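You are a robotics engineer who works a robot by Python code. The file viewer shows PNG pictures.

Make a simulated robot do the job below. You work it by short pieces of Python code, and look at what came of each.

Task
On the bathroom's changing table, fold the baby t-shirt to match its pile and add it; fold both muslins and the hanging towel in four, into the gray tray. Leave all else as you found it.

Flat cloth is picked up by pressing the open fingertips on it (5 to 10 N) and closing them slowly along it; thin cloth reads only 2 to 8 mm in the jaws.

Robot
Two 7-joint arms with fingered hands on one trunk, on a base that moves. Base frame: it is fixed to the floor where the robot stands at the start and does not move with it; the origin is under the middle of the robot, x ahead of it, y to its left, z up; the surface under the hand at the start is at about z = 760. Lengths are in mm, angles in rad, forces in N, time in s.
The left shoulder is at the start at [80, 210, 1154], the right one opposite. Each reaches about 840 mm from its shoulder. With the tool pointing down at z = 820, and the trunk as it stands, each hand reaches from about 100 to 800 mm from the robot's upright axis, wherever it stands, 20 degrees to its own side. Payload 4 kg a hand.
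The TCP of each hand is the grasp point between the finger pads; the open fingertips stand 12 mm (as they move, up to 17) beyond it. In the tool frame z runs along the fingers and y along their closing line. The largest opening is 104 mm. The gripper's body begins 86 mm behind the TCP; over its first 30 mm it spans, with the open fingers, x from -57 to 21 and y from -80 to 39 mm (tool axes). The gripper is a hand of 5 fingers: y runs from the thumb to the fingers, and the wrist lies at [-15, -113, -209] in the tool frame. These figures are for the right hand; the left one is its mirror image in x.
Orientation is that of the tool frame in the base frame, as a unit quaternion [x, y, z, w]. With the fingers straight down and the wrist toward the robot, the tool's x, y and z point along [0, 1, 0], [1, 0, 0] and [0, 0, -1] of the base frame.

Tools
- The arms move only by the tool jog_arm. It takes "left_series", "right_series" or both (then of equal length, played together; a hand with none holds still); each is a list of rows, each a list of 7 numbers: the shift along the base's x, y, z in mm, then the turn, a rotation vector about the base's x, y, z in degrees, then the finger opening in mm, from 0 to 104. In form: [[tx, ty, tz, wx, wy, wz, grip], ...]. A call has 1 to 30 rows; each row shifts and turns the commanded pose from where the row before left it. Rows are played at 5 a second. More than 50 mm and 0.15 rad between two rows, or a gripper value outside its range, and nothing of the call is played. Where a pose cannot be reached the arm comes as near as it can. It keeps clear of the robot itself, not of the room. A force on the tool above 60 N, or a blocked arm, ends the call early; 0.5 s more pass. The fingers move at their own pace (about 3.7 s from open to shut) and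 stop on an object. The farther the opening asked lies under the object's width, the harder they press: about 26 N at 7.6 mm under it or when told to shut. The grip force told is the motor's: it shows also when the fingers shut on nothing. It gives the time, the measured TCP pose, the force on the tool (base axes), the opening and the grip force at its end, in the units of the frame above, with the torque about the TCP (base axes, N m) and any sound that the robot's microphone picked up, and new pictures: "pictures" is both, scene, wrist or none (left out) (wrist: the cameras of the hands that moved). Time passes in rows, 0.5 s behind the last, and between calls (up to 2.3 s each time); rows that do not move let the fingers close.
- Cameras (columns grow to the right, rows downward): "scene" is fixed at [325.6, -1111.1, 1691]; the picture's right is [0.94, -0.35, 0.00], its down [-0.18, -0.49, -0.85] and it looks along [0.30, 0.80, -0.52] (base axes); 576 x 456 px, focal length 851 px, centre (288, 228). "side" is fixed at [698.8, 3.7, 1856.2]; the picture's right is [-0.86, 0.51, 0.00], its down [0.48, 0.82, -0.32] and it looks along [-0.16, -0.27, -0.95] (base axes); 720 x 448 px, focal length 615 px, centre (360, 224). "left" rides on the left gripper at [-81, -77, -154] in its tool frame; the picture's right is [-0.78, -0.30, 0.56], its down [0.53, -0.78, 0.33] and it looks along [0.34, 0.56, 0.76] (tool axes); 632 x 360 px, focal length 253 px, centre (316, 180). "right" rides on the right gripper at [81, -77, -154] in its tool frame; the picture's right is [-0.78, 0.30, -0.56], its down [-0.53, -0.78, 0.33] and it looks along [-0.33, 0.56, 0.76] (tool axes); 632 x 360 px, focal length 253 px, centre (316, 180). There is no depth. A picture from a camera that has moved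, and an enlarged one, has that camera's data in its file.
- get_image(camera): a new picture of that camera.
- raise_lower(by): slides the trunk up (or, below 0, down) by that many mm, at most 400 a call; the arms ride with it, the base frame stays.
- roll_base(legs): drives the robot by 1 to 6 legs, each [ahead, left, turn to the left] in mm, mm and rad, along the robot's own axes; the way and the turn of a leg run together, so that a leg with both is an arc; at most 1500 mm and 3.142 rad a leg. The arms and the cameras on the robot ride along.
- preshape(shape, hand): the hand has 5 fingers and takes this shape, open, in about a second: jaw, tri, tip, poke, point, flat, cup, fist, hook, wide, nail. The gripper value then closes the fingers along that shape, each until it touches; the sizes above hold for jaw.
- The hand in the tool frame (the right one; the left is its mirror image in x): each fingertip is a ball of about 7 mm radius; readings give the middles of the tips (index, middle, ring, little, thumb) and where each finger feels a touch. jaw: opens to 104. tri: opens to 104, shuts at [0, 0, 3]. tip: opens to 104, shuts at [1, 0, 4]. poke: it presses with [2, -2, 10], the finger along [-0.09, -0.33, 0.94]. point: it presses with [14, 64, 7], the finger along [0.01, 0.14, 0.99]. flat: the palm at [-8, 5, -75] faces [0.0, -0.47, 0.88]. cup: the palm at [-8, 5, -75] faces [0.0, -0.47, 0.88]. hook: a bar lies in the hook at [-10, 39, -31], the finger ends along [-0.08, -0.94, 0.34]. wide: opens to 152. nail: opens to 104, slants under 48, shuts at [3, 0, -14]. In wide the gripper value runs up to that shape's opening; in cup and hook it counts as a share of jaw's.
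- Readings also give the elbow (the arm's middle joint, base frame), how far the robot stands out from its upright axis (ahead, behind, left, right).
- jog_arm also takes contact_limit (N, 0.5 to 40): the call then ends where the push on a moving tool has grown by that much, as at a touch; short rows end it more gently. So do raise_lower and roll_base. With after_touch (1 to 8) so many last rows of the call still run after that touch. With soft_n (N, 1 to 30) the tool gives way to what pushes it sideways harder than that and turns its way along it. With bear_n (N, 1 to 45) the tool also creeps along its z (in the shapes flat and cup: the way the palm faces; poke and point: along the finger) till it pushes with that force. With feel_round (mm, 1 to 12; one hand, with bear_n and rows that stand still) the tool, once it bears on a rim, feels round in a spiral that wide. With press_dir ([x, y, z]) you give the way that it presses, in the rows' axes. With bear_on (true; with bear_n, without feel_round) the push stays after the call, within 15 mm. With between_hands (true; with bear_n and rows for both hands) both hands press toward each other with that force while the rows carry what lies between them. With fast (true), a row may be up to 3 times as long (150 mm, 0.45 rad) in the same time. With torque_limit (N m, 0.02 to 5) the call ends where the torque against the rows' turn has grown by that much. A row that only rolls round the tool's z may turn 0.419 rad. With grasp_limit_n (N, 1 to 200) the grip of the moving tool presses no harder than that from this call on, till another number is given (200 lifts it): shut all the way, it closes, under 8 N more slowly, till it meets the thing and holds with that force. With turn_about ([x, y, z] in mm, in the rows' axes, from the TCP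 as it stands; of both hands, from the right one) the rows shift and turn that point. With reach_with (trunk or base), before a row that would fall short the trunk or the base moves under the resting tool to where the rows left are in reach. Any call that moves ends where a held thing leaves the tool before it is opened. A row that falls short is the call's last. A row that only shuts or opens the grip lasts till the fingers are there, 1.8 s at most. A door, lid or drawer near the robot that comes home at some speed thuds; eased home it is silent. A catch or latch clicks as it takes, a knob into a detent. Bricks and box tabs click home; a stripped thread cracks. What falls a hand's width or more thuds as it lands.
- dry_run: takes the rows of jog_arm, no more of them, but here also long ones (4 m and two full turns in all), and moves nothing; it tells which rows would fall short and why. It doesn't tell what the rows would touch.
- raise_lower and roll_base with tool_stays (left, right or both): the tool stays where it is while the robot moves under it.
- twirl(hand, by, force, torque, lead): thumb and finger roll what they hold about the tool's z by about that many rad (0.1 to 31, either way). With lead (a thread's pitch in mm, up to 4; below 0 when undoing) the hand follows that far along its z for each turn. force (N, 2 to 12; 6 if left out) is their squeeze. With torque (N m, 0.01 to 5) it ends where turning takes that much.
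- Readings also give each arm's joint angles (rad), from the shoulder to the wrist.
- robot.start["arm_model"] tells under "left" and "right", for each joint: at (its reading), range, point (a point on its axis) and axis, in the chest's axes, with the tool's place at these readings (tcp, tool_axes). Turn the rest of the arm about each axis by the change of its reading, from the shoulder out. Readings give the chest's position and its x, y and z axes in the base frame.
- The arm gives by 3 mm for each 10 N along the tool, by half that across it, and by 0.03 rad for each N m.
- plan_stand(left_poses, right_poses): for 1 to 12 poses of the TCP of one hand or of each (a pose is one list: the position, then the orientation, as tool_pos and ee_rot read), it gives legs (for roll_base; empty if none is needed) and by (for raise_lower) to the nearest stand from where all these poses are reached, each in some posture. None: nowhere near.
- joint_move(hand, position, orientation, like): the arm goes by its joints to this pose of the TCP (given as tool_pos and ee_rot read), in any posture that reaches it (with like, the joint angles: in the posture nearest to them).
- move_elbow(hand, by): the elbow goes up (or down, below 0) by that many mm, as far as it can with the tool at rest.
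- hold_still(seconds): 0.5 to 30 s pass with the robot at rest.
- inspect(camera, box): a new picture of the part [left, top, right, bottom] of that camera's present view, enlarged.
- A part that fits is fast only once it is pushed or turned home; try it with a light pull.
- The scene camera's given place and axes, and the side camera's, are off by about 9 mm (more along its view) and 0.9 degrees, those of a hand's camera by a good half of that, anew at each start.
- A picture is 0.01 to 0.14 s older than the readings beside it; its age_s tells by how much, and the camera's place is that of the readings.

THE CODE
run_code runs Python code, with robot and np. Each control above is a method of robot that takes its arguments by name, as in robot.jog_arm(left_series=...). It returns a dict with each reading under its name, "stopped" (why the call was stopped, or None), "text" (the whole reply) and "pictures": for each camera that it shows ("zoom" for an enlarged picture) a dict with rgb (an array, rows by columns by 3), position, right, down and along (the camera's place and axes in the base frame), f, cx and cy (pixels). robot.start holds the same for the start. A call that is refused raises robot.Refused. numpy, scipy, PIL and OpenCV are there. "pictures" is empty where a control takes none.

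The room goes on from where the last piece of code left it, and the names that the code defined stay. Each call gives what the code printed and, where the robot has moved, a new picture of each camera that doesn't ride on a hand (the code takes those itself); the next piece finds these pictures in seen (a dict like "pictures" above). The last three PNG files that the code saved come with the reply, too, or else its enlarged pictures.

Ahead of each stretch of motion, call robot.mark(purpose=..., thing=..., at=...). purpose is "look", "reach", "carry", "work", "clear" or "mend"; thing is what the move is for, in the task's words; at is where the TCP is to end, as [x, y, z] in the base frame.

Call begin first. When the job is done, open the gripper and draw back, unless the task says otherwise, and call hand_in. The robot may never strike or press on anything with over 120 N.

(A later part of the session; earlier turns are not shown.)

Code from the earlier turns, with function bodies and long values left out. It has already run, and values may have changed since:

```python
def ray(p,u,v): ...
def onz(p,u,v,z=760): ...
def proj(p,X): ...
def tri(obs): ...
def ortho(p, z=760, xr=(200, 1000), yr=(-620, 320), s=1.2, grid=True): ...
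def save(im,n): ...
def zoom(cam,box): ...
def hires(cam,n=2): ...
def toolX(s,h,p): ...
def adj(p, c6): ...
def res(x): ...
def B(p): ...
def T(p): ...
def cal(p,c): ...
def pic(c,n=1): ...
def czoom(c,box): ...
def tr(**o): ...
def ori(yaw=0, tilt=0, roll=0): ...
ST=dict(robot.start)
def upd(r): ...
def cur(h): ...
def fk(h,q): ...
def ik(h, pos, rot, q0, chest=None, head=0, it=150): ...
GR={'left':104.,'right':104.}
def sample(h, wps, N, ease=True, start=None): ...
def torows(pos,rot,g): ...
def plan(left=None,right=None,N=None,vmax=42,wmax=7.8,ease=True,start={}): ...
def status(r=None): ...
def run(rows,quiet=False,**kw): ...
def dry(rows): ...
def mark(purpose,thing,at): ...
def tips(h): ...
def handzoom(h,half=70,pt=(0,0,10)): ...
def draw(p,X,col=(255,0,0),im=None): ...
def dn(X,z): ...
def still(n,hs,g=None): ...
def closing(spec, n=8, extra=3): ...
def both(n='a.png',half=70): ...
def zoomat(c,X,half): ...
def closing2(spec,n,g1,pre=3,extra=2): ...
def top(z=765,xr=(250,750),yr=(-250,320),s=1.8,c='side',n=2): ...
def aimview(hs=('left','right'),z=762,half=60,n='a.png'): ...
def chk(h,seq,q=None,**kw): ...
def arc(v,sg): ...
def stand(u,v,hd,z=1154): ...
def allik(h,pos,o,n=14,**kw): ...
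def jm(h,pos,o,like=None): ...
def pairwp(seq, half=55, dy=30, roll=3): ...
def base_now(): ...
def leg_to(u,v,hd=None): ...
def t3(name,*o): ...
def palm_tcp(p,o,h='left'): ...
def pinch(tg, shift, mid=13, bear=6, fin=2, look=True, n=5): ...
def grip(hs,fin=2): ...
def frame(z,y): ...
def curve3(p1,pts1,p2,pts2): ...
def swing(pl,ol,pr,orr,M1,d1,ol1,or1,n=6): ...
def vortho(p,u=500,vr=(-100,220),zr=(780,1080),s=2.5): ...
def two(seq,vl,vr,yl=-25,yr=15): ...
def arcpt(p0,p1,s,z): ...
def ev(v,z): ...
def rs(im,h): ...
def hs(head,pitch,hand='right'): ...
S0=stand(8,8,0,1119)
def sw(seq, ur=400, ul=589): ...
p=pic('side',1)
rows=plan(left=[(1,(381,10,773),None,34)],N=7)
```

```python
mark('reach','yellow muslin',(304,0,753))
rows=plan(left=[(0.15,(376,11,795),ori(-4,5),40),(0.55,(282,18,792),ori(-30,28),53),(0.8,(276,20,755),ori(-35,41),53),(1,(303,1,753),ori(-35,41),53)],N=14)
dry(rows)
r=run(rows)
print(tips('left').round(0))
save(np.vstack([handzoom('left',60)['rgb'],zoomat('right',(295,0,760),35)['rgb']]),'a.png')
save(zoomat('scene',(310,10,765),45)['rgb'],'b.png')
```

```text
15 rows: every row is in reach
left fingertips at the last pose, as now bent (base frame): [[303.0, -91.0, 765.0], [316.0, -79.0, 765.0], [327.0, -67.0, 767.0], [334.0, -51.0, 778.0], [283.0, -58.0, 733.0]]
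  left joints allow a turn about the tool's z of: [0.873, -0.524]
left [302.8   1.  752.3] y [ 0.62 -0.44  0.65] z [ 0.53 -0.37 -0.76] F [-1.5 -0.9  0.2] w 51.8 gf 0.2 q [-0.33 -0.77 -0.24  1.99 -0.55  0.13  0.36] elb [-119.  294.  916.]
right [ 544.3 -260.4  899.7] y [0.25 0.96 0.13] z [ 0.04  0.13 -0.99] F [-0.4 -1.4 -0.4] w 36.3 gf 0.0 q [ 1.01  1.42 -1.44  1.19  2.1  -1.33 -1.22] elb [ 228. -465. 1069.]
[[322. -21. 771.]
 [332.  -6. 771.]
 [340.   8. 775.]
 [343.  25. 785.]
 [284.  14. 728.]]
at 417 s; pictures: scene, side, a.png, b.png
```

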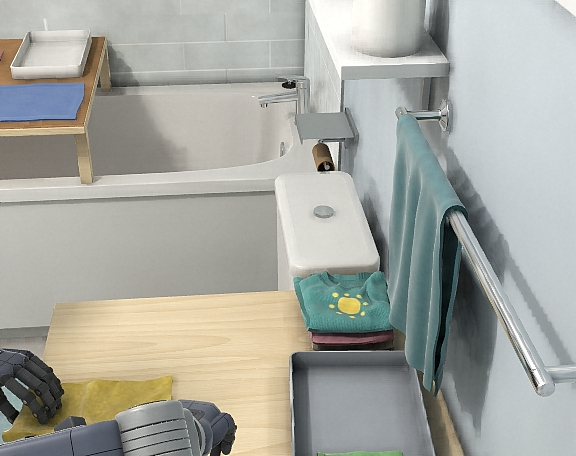

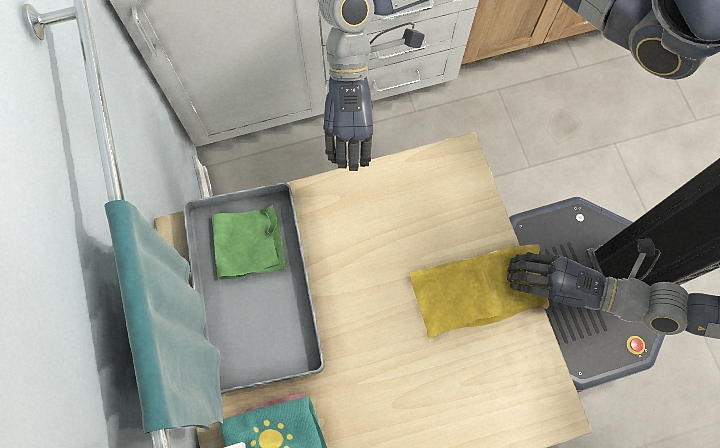

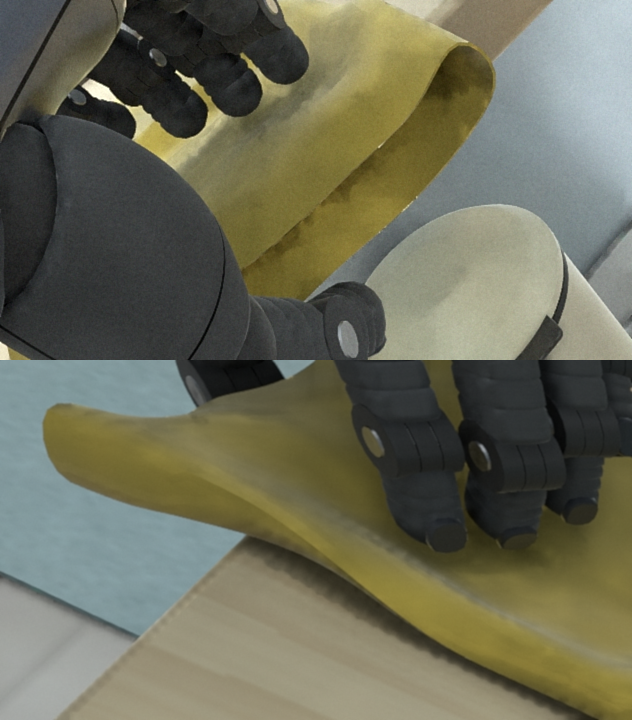

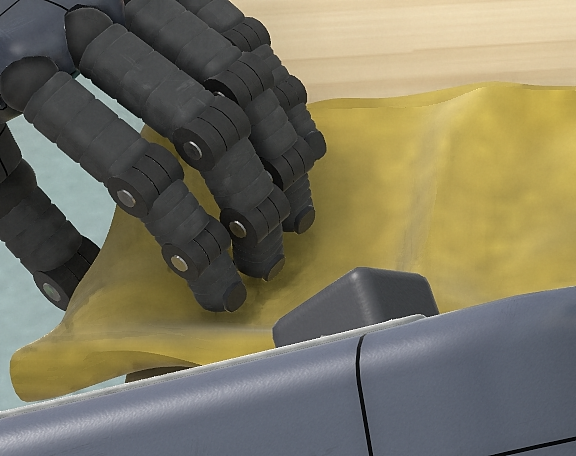

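```python
rows=plan(left=[(0.45,(297,5,765),ori(-35,40),28),(0.8,(293,7,775),ori(-35,38),8),(1,(294,7,777),ori(-35,38),2.5)],N=10,ease=False)
rows['left']+=[[0,0,0,0,0,0,2.5]]*2
r=run(rows)
print(tips('left').round(0))
save(np.vstack([handzoom('left',60)['rgb'],zoomat('right',(295,0,770),35)['rgb']]),'a.png')
save(top(764,(230,560),(-120,150),2.2),'b.png')
```

```text
left_mean force: [-1.33, -0.7, 0.3]
  right_mean force: [-0.81, -1.24, -0.49]
  left joints allow a turn about the tool's z of: [0.873, -0.524]
left [293.8   7.4 776.9] y [ 0.64 -0.45  0.63] z [ 0.51 -0.36 -0.78] F [-1.1 -1.   0.3] w 3.6 gf 6.3 q [-0.4  -0.82 -0.23  2.11 -0.54  0.02  0.37] elb [-123.  312.  928.]
right [ 544.3 -260.3  899.7] y [0.25 0.96 0.13] z [ 0.04  0.13 -0.99] F [-0.5 -1.4 -0.7] w 36.3 gf 0.0 q [ 1.01  1.42 -1.44  1.19  2.1  -1.33 -1.22] elb [ 228. -465. 1069.]
[[296.  -1. 779.]
 [304.  14. 777.]
 [311.  28. 779.]
 [315.  43. 789.]
 [290.   9. 774.]]
at 420 s; pictures: scene, side, a.png, b.png
```

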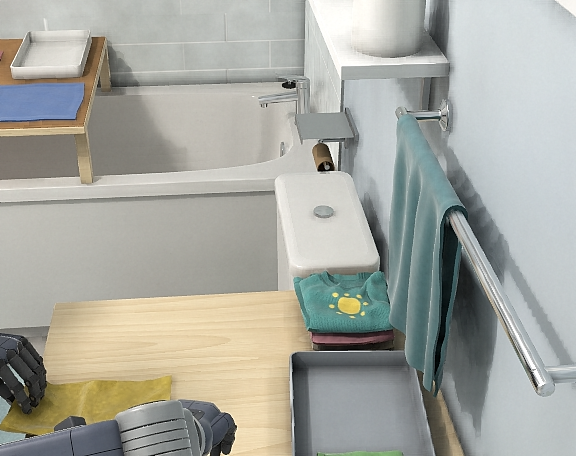

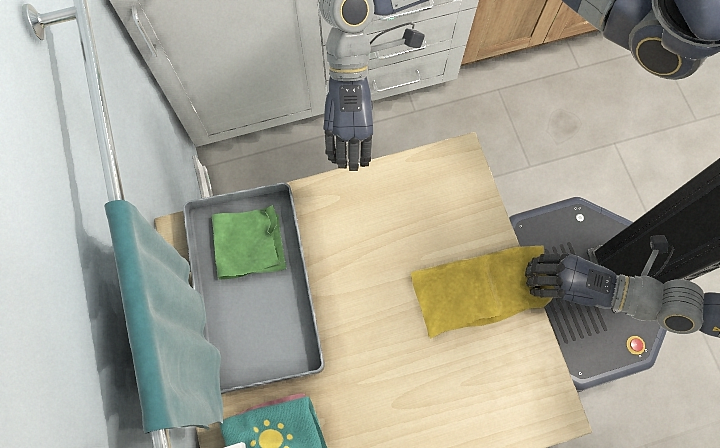

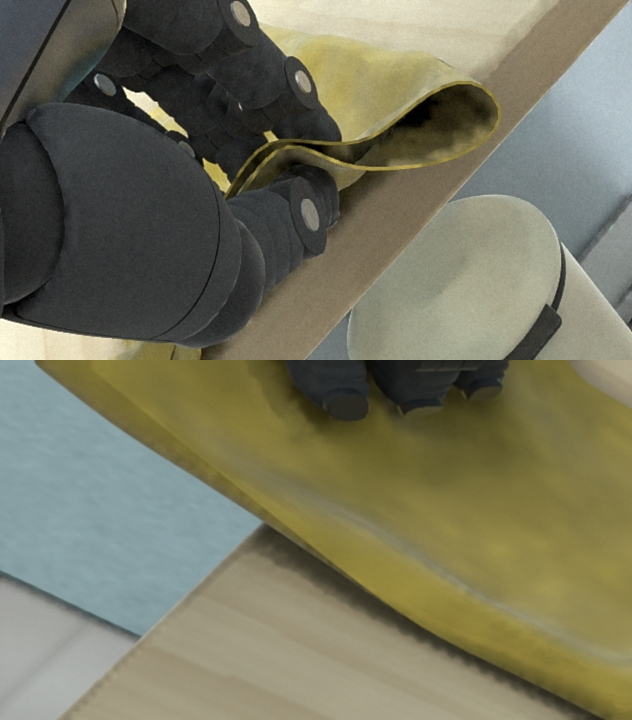

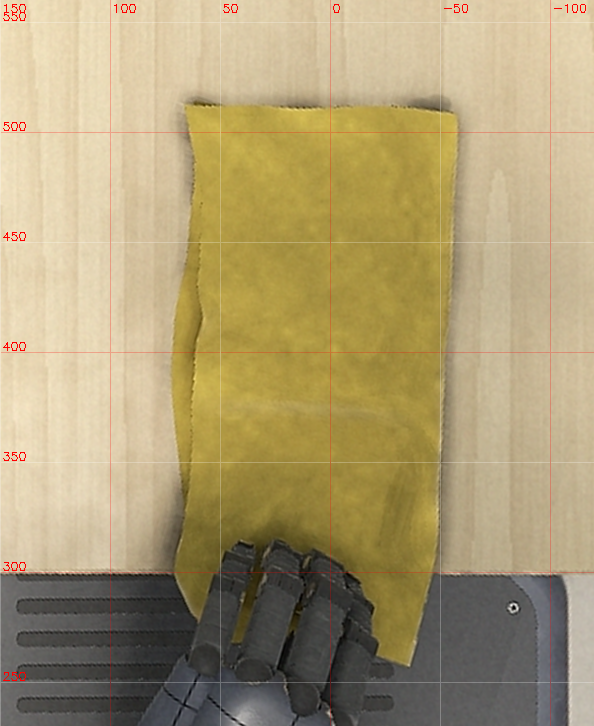

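```python
p0=np.array([294,8.]);p1=np.array([476,3.])
L1=[(0.22,arcpt(p0,p1,0.10,810),ori(-33,28),None),(0.42,arcpt(p0,p1,0.30,845),ori(-28,13),None),(0.62,arcpt(p0,p1,0.58,851),ori(-22,-4),None),(0.82,arcpt(p0,p1,0.84,824),ori(-18,-17),None),(1,arcpt(p0,p1,1,795),ori(-15,-24),None)]
rows=plan(left=L1,N=15)
dry(rows)
mark('work','yellow muslin',L1[-1][1])
r=run(rows)
save(np.vstack([handzoom('left',110)['rgb'],zoomat('right',(450,0,775),45)['rgb']]),'a.png')
save(top(766,(330,560),(-120,150),2.5),'b.png')
```

```text
15 rows: every row is in reach
left fingertips at the last pose, as now bent (base frame): [[465.0, -118.0, 789.0], [471.0, -103.0, 790.0], [479.0, -88.0, 793.0], [492.0, -78.0, 804.0], [459.0, -108.0, 796.0]]
  left joints allow a turn about the tool's z of: [2.094, -1.745]
left [476.2   2.8 794.6] y [ 0.88 -0.23 -0.41] z [-0.4   0.11 -0.91] F [-0.3  0.7  0.8] w 0.0 gf 0.8 q [-0.46  0.66 -0.04  1.43 -0.03 -1.87  0.22] elb [240. 143. 869.]
right [ 544.4 -260.4  899.7] y [0.25 0.96 0.13] z [ 0.04  0.13 -0.99] F [-0.4 -1.3 -0.4] w 36.3 gf 0.2 q [ 1.02  1.42 -1.44  1.2   2.1  -1.33 -1.22] elb [ 227. -465. 1070.]
at 423 s; pictures: scene, side, a.png, b.png
```

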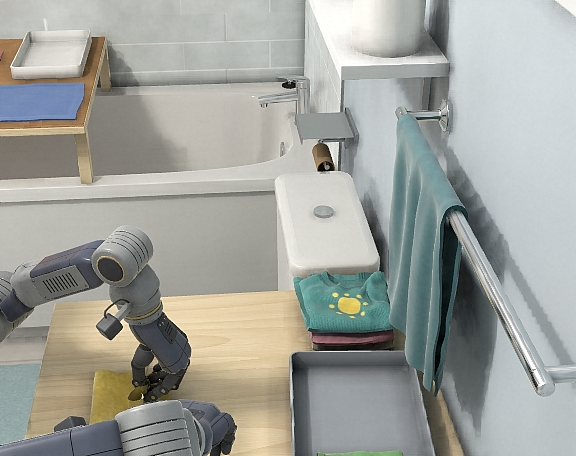

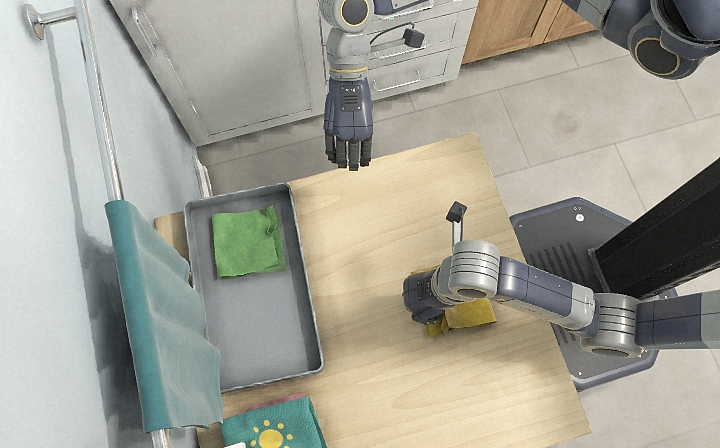

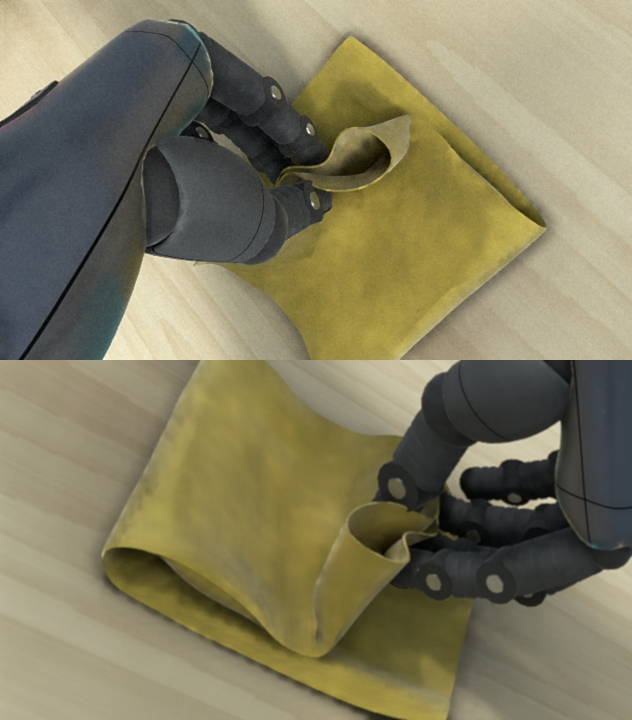

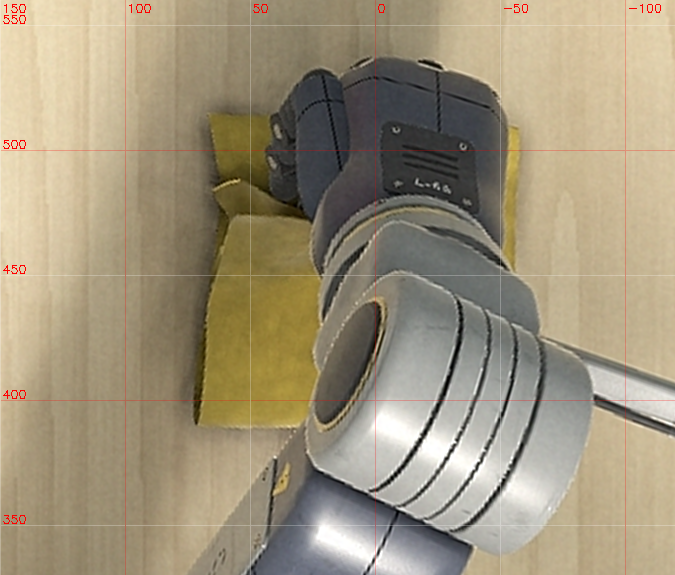

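```python
mark('clear','yellow muslin',(548,-6,812))
rows=plan(left=[(0.25,(485,1,787),ori(-12,-26),2.5),(0.55,(497,-3,786),ori(-8,-14),22),(0.85,(538,-8,783),ori(-5,-6),24),(1,(548,-8,812),None,24)],N=11,ease=False)
r=run(rows)
save(np.vstack([zoomat('left',(470,0,770),90)['rgb'],zoomat('right',(460,0,775),45)['rgb']]),'a.png')
save(top(766,(330,560),(-120,150),2.5),'b.png')
```

```text
left joints allow a turn about the tool's z of: [2.269, -1.745]
left [548.7  -8.3 811.9] y [ 0.99 -0.09 -0.11] z [-0.11  0.01 -0.99] F [-1.   0.4 -0.1] w 23.2 gf 0.1 q [-0.46  0.66 -0.06  1.43 -0.18 -1.58  0.38] elb [240. 144. 869.]
right [ 544.4 -260.6  899.6] y [0.25 0.96 0.13] z [ 0.04  0.13 -0.99] F [-0.4 -1.3 -0.1] w 36.3 gf 0.0 q [ 1.02  1.42 -1.44  1.2   2.1  -1.33 -1.22] elb [ 227. -465. 1070.]
at 426 s; pictures: scene, side, a.png, b.png
```

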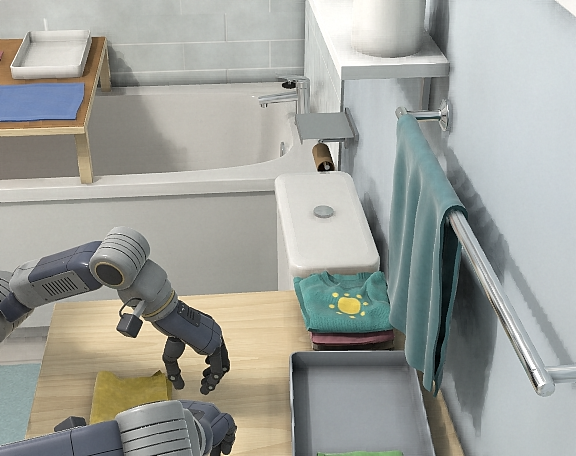

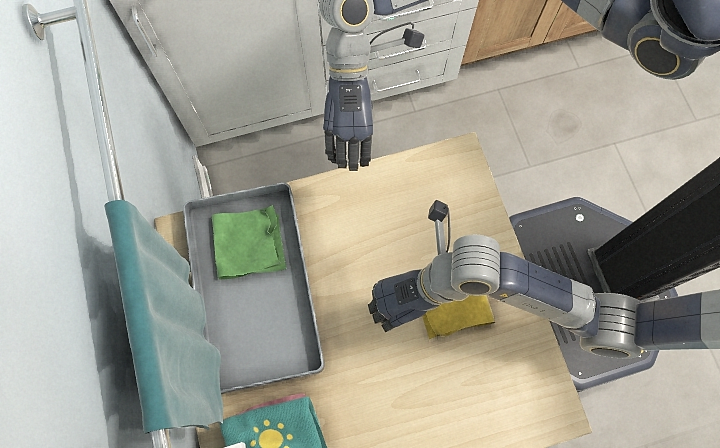

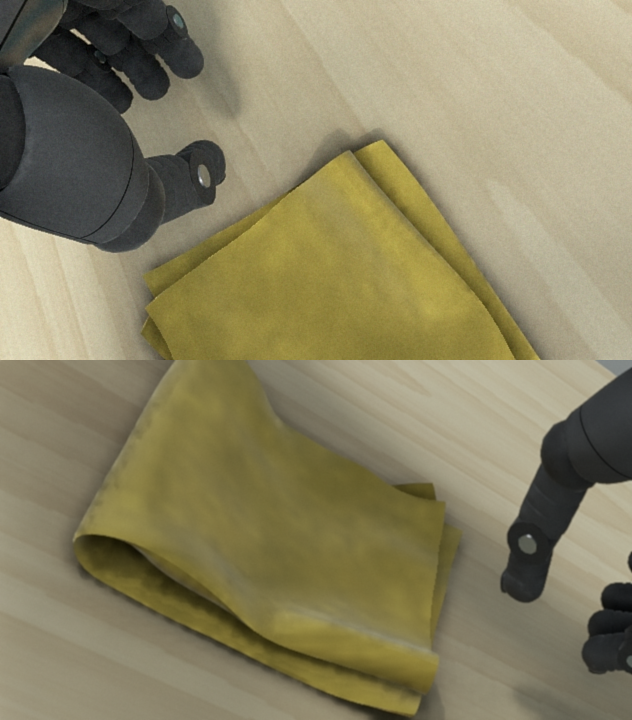

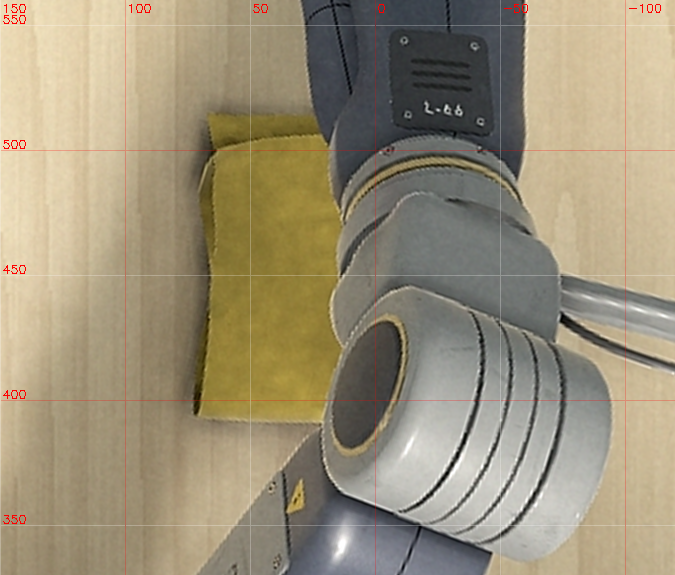

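```python
mark('reach','yellow muslin',(409,5,773))
rows=plan(left=[(0.7,(420,5,812),ori(-4,6),40),(1,(409,5,796),ori(-3,7),40)],N=7)
dry(rows)
r=run(rows,quiet=True)
print(tips('left').round(1))
p=handzoom('left',90)
save(np.vstack([draw(p,dn(tips('left'),762),(255,0,0)),zoomat('right',(430,0,775),45)['rgb']]),'a.png')
```

```text
7 rows: every row is in reach
left fingertips at the last pose, as now bent (base frame): [[415.0, -103.0, 794.0], [420.0, -87.0, 795.0], [425.0, -72.0, 799.0], [429.0, -57.0, 811.0], [380.0, -85.0, 791.0]]
[[434.8  -2.2 795.2]
 [435.8  13.9 795.3]
 [436.8  30.5 799.8]
 [438.6  46.4 812.5]
 [380.8   6.8 791. ]]
at 428 s; pictures: scene, side, a.png
```

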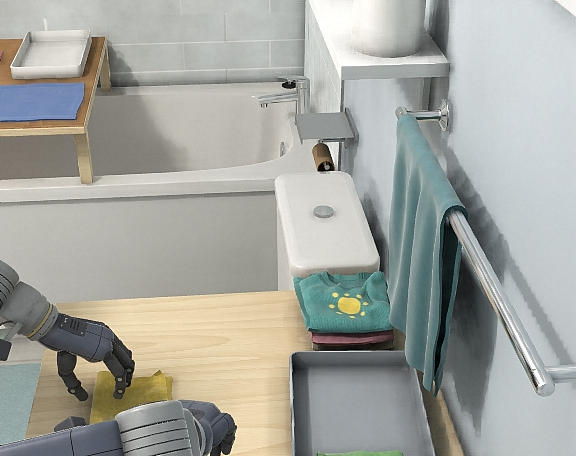

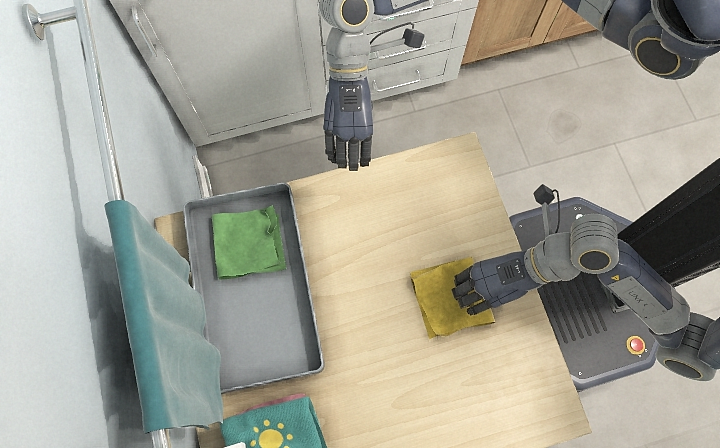

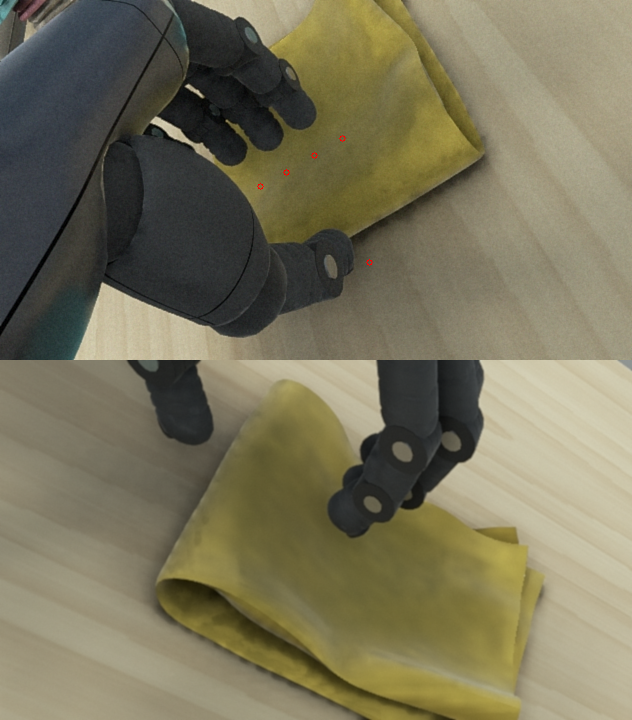

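```python
ims=pinch({'left':((409,5,777),None)},{'left':7},mid=18,n=6,bear=6)
save(np.vstack(ims+[zoomat('right',(420,0,775),35)['rgb']]),'a.png')
print(ST['left_fingertips'])
```

```text
{'left': (array([418. ,   4.6, 770.7]), 16.2, 2.4)}
[[-5.4, 12.6, 1.9], [11.1, 13.6, 2.5], [27.2, 11.7, -0.1], [43.2, 12.9, -12.6], [-1.7, -5.6, 0.9]]
at 431 s; pictures: scene, side, a.png
```

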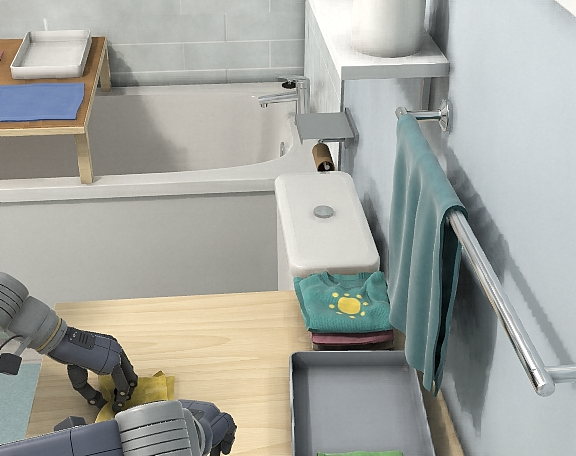

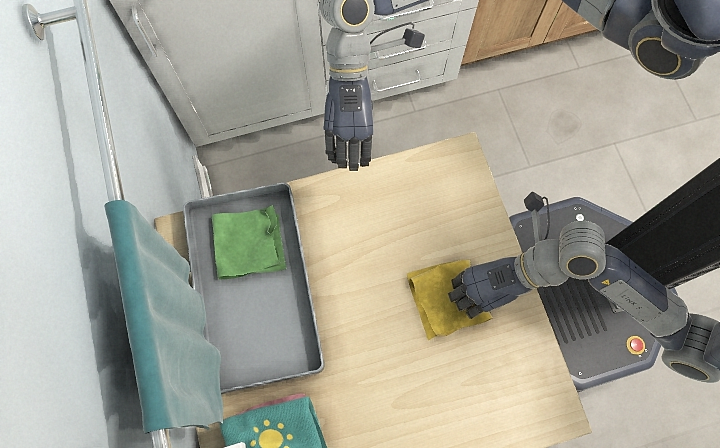

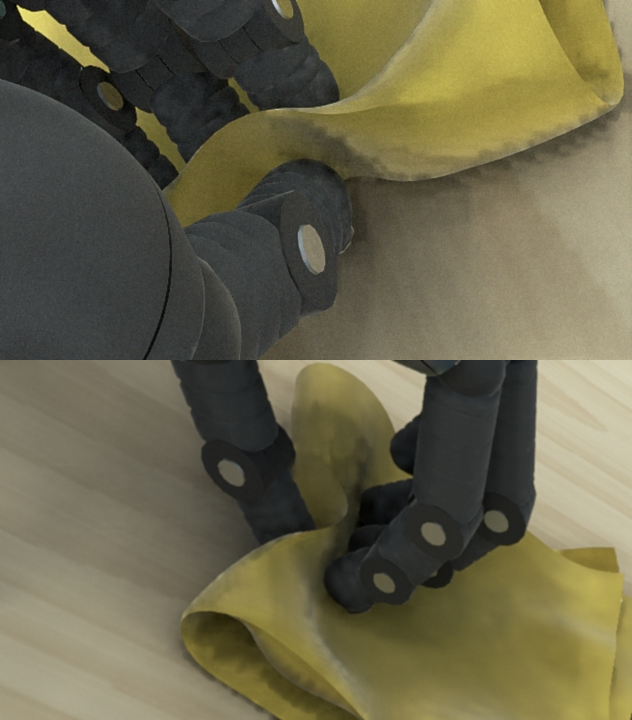

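```python
ims=grip(['left'],2.5)
mark('carry','yellow muslin',(505,-15,880))
r=run(plan(left=[(0.35,(428,4,805),ori(-3,6),None),(0.7,(470,-2,855),ori(-4,8),None),(1,(510,-12,882),ori(-5,10),None)],N=7))
save(np.vstack([handzoom('left',130)['rgb'],zoomat('right',(500,0,830),60)['rgb']]),'a.png')
print(ST['left_fingertips'])
```

```text
left_mean force: [-0.39, 0.38, 5.91]
  left_touch: [-, -, -, -, [-4.7, -7.9, 9.9]]
  right_mean force: [-0.34, -1.16, 0.03]
  left joints allow a turn about the tool's z of: [4.363, -2.967]
left [417.7   4.8 771.3] y [ 0.99 -0.06  0.13] z [ 0.13 -0.01 -0.99] F [-0.5  0.4  5.9] w 8.5 gf 11.8 q [-0.59  0.08 -0.2   1.93 -0.49 -1.41  0.67] elb [ 96. 217. 818.]
right [ 544.2 -260.4  899.8] y [0.25 0.96 0.13] z [ 0.04  0.13 -0.99] F [-0.  -1.2  0.2] w 36.3 gf 0.1 q [ 1.01  1.42 -1.44  1.19  2.1  -1.33 -1.22] elb [ 228. -465. 1070.]
left [[-5.8, 10.6, 2.8], [11.2, 10.8, 3.8], [26.3, 6.5, 1.2], [41.8, 8.7, -11.3], [-1.1, -5.4, 1.0]]
  left joints allow a turn about the tool's z of: [3.84, -2.793]
left [509.3 -12.  878.8] y [ 0.98 -0.09  0.17] z [ 0.17 -0.01 -0.99] F [-0.7 -0.6  0.2] w 7.7 gf 12.3 q [-0.52  0.52 -0.14  1.8  -0.35 -1.6   0.44] elb [205. 153. 849.]
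right [ 544.2 -260.4  899.8] y [0.25 0.96 0.13] z [ 0.04  0.13 -0.99] F [ 0.2 -1.1  0. ] w 36.3 gf 0.0 q [ 1.02  1.42 -1.44  1.2   2.1  -1.33 -1.22] elb [ 227. -465. 1070.]
[[-5.8, 10.6, 2.8], [11.0, 10.5, 3.7], [27.5, 6.2, 1.1], [42.2, 8.1, -11.8], [-1.1, -5.4, 1.0]]
at 435 s; pictures: scene, side, a.png
```

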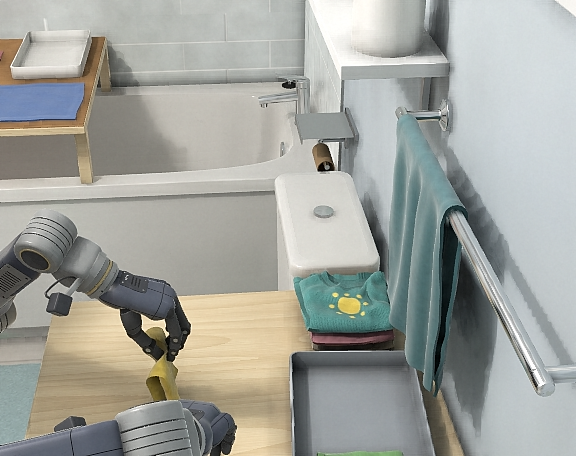

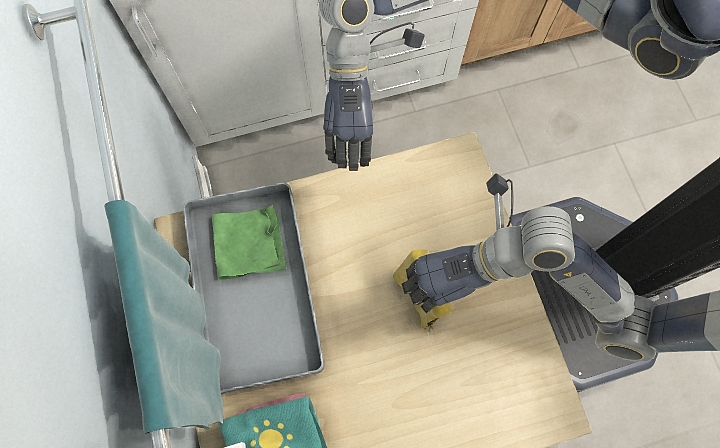

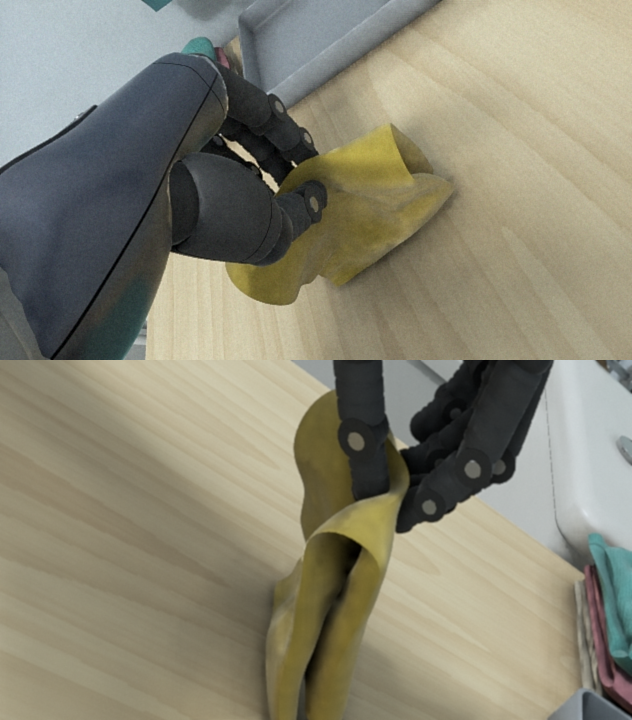

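```python
mark('carry','yellow muslin',(628,-20,880))
lg=leg_to(126,0,0);print(lg)
r=upd(robot.roll_base(legs=[lg]));status(r);print(base_now())
L1=[(0.25,(680,-34,885),ori(-5,18),None),(0.55,(750,-41,856),ori(-5,24),None),(0.82,(800,-45,820),ori(-5,27),None),(1,(820,-47,797),ori(-5,27),None)]
rows=plan(left=L1,N=12)
dry(rows)
mark('carry','yellow muslin',(820,-47,797))
r=run(rows)
save(np.vstack([handzoom('left',130)['rgb'],pic('right')['rgb']]),'a.png')
save(top(770,(640,940),(-310,100),2),'b.png')
```

```text
[118.04180161024675, -8.0916263383041, -0.002982772149220325]
left [627.3 -21.2 879. ] y [ 0.98 -0.09  0.17] z [ 0.17 -0.01 -0.98] F [-1.3 -0.7 -0.3] w 7.7 gf 12.0 q [-0.52  0.52 -0.14  1.8  -0.35 -1.6   0.44] elb [324. 144. 849.]
right [ 661.7 -269.7  899.8] y [0.25 0.96 0.13] z [ 0.04  0.13 -0.99] F [-1.  -0.6 -0.2] w 36.3 gf 0.1 q [ 1.02  1.42 -1.44  1.2   2.1  -1.33 -1.22] elb [ 345. -475. 1070.]
(np.float64(129.63234096226665), np.float64(-0.9144269476804299), np.float64(-0.28746598070516854))
12 rows: every row is in reach
left fingertips at the last pose, as now bent (base frame): [[793.0, -250.0, 799.0], [799.0, -234.0, 799.0], [800.0, -217.0, 799.0], [800.0, -201.0, 811.0], [781.0, -240.0, 794.0]]
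  left joints allow a turn about the tool's z of: [1.745, -1.222]
left [820.5 -46.8 796.6] y [ 0.89 -0.08  0.45] z [ 0.45 -0.04 -0.89] F [-2.   0.7  2.1] w 6.4 gf 12.0 q [-0.41  0.7  -0.14  1.   -0.54 -0.72  0.7 ] elb [371. 139. 876.]
right [ 662.  -269.8  899.7] y [0.25 0.96 0.13] z [ 0.04  0.13 -0.99] F [-1.1 -0.4 -0.3] w 36.3 gf 0.1 q [ 1.02  1.42 -1.44  1.2   2.1  -1.33 -1.22] elb [ 345. -475. 1070.]
at 440 s; pictures: scene, side, a.png, b.png
```

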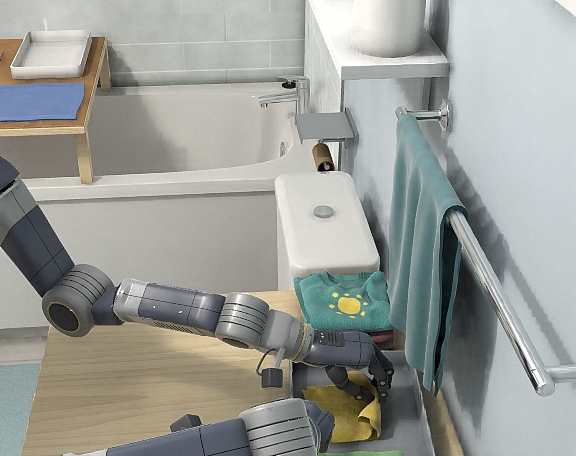

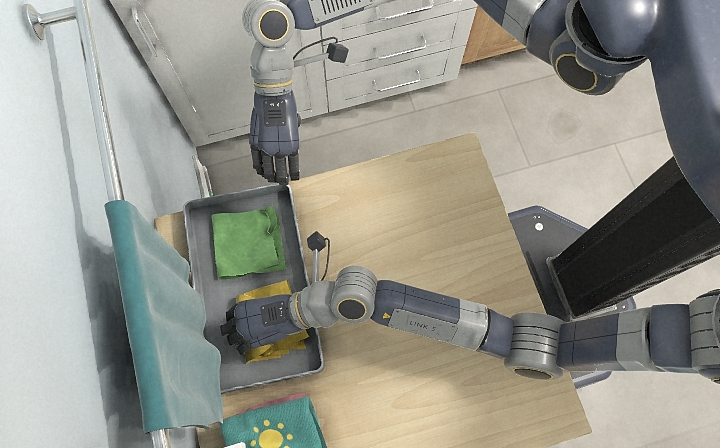

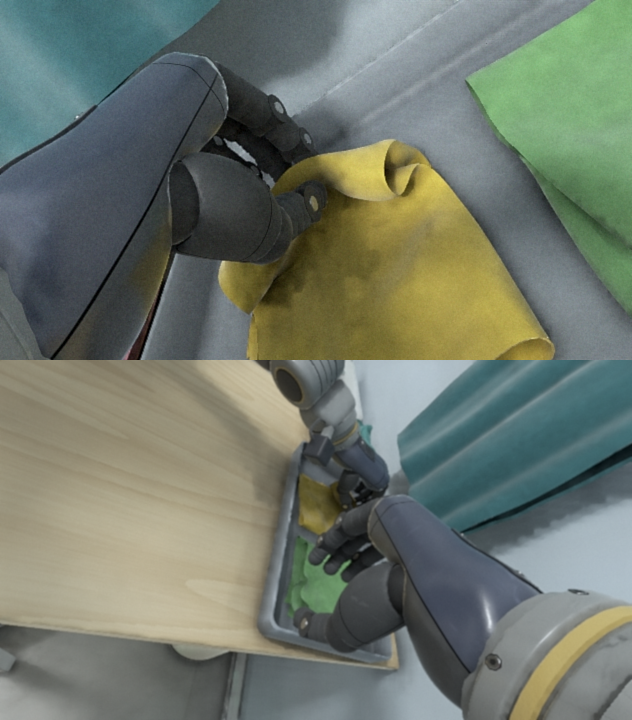

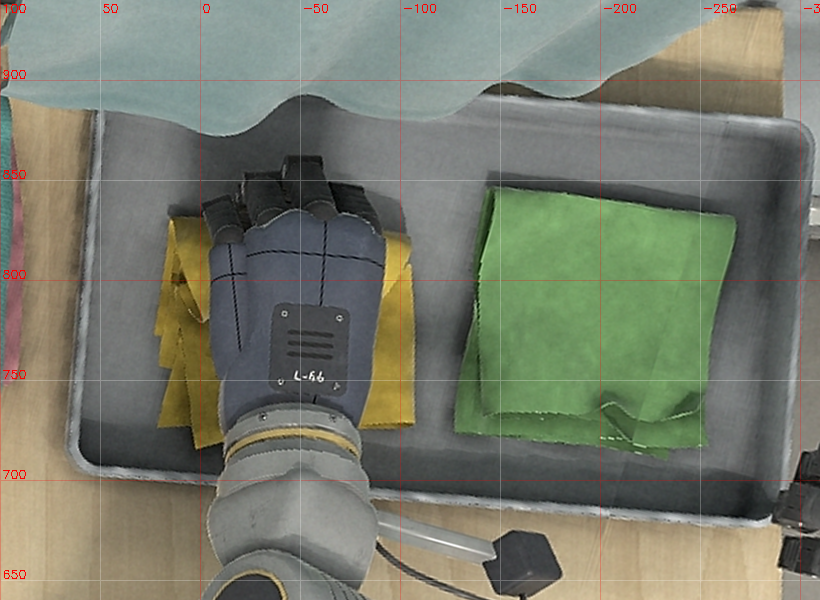

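```python
mark('clear','yellow muslin',(720,-40,880))
rows=plan(left=[(0.18,(822,-47,784),ori(-5,20),2.5),(0.36,(826,-47,784),ori(-5,18),18),(0.52,(845,-48,784),ori(-5,22),18),(0.68,(838,-48,815),ori(-5,27),20),(0.82,(795,-46,845),ori(-5,27),24),(1,(715,-30,885),ori(-8,25),30)],N=16,ease=False)
dry(rows)
r=run(rows)
save(np.vstack([zoomat('left',(785,-45,770),70)['rgb']]),'a.png')
save(zoomat('scene',(785,-45,770),50)['rgb'],'b.png')
save(top(770,(640,940),(-310,100),2),'c.png')
```

```text
16 rows: every row is in reach
left fingertips at the last pose, as now bent (base frame): [[695.0, -209.0, 886.0], [700.0, -193.0, 887.0], [702.0, -176.0, 888.0], [704.0, -161.0, 899.0], [683.0, -199.0, 882.0]]
  left joints allow a turn about the tool's z of: [3.665, -2.618]
left [713.9 -30.1 885. ] y [ 0.9  -0.12  0.42] z [ 0.42 -0.06 -0.91] F [-0.1 -1.6  0.8] w 30.8 gf 0.1 q [-0.44  0.52 -0.16  1.63 -0.38 -1.15  0.45] elb [329. 155. 849.]
right [ 661.8 -269.8  899.8] y [0.25 0.96 0.13] z [ 0.04  0.13 -0.99] F [-1.2 -0.4  0. ] w 36.3 gf 0.0 q [ 1.02  1.42 -1.44  1.2   2.1  -1.33 -1.22] elb [ 345. -475. 1070.]
at 444 s; pictures: scene, side, a.png, b.png, c.png
```

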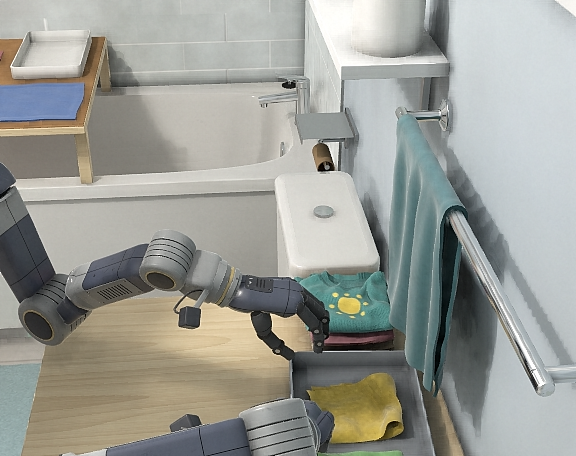

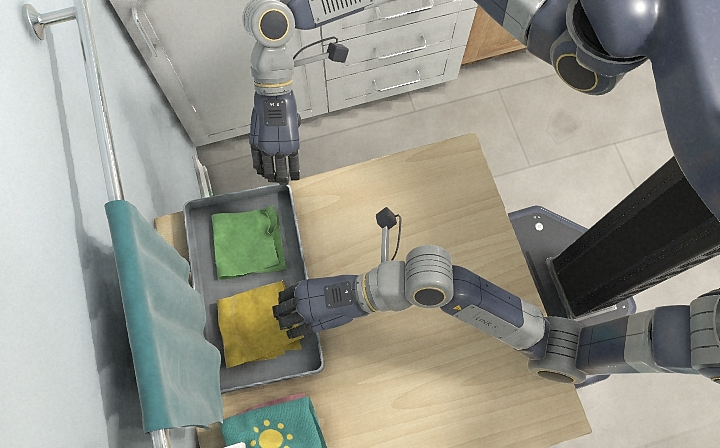

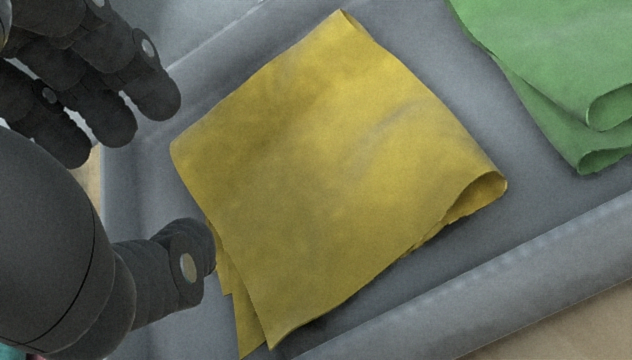

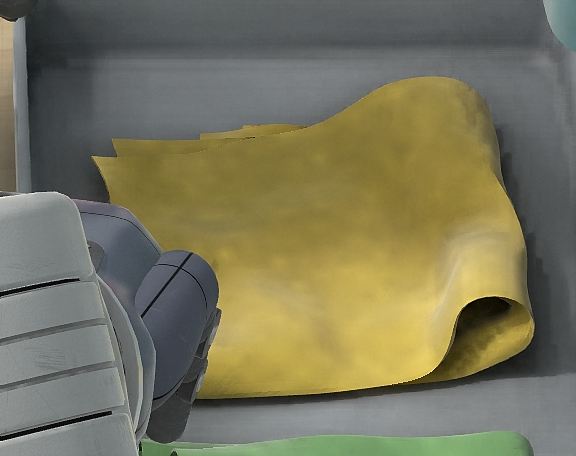

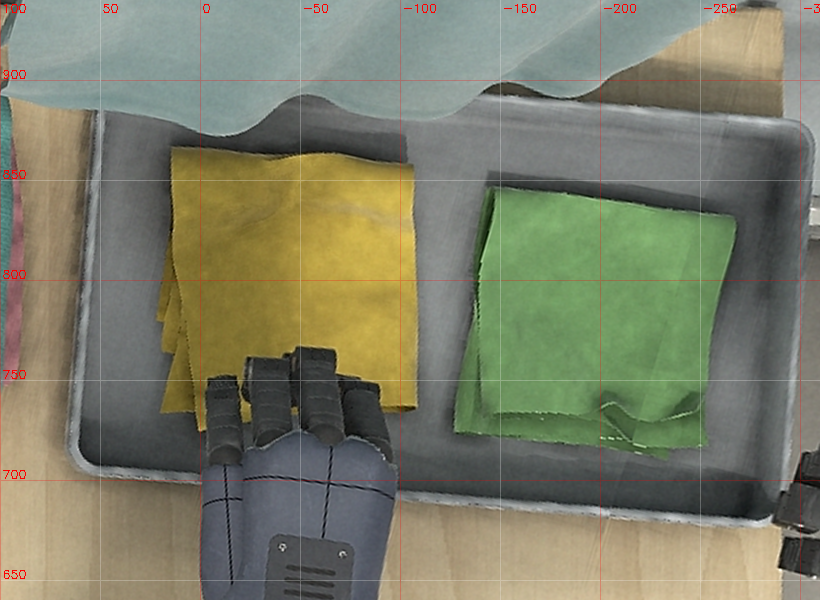

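```python
d1=zoomat('side',(770,0,768),28);d2=zoomat('left',(750,-40,768),42);d3=zoomat('scene',(770,10,770),24)
save(ortho(d1,766,(710,880),(-30,50),5),'a.png');save(np.vstack([d2['rgb'],zoomat('right',(760,-80,770),35)['rgb']]),'b.png');save(d3['rgb'],'c.png')
```

```text
at 444 s; pictures: a.png, b.png, c.png
```

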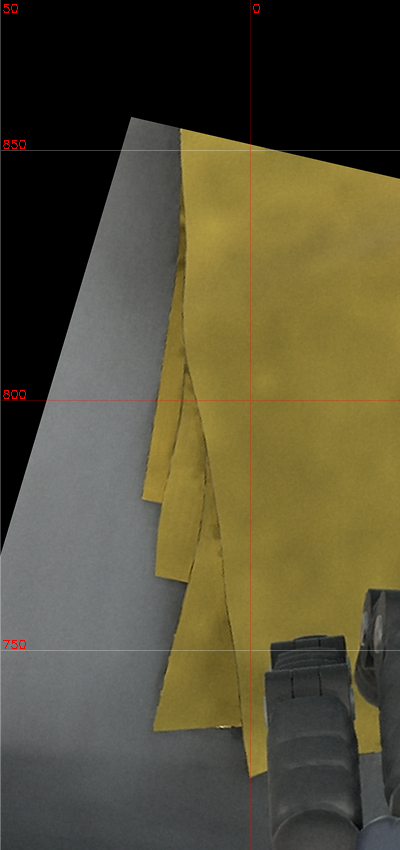

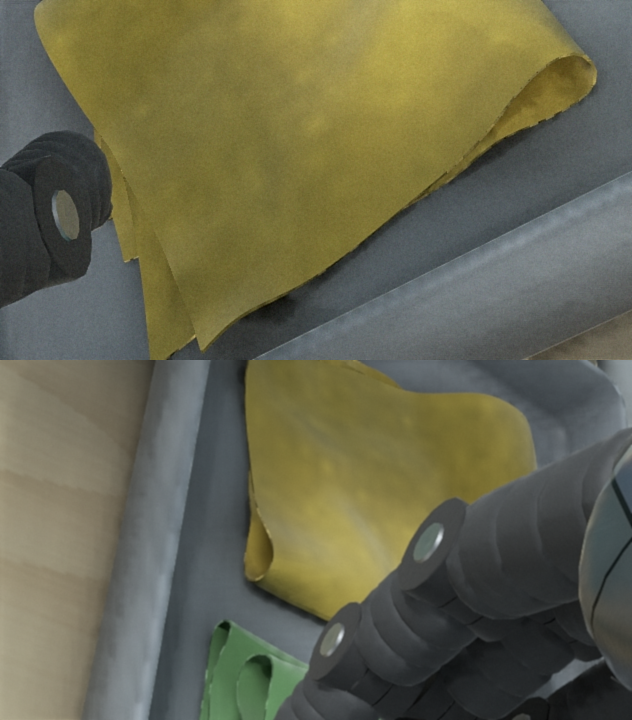

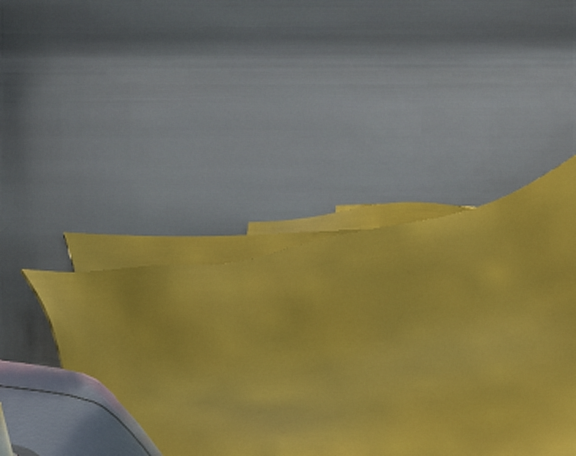

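```python
mark('mend','yellow muslin',(770,-45,776))
rows=plan(left=[(0.6,(780,-44,815),ori(-5,10),30),(1,(788,-45,780),ori(-5,4),30)],N=7)
r=run(rows,quiet=True)
rows=plan(left=[(0.4,(788,-45,780),None,None),(1,(768,-43,780),None,None)],N=5,ease=False)
r=run(rows,bear_n=3,press_dir=[0,0,-1])
save(np.vstack([handzoom('left',130)['rgb']]),'a.png')
save(zoomat('scene',(800,-45,775),40)['rgb'],'b.png')
save(top(770,(680,900),(-150,70),3),'c.png')
```

```text
left joints allow a turn about the tool's z of: [1.571, -1.047]
left [767.8 -43.4 780.1] y [ 0.99 -0.09  0.07] z [ 0.07 -0.01 -1.  ] F [ 1.6 -0.   2.4] w 29.8 gf 0.0 q [-0.43  0.79 -0.09  1.01 -0.23 -1.15  0.45] elb [389. 126. 894.]
right [ 661.9 -269.8  899.8] y [0.25 0.96 0.13] z [ 0.04  0.13 -0.99] F [-1.2 -0.4 -0.7] w 36.3 gf 0.0 q [ 1.02  1.42 -1.44  1.2   2.1  -1.33 -1.22] elb [ 345. -475. 1070.]
at 447 s; pictures: scene, side, a.png, b.png, c.png
```

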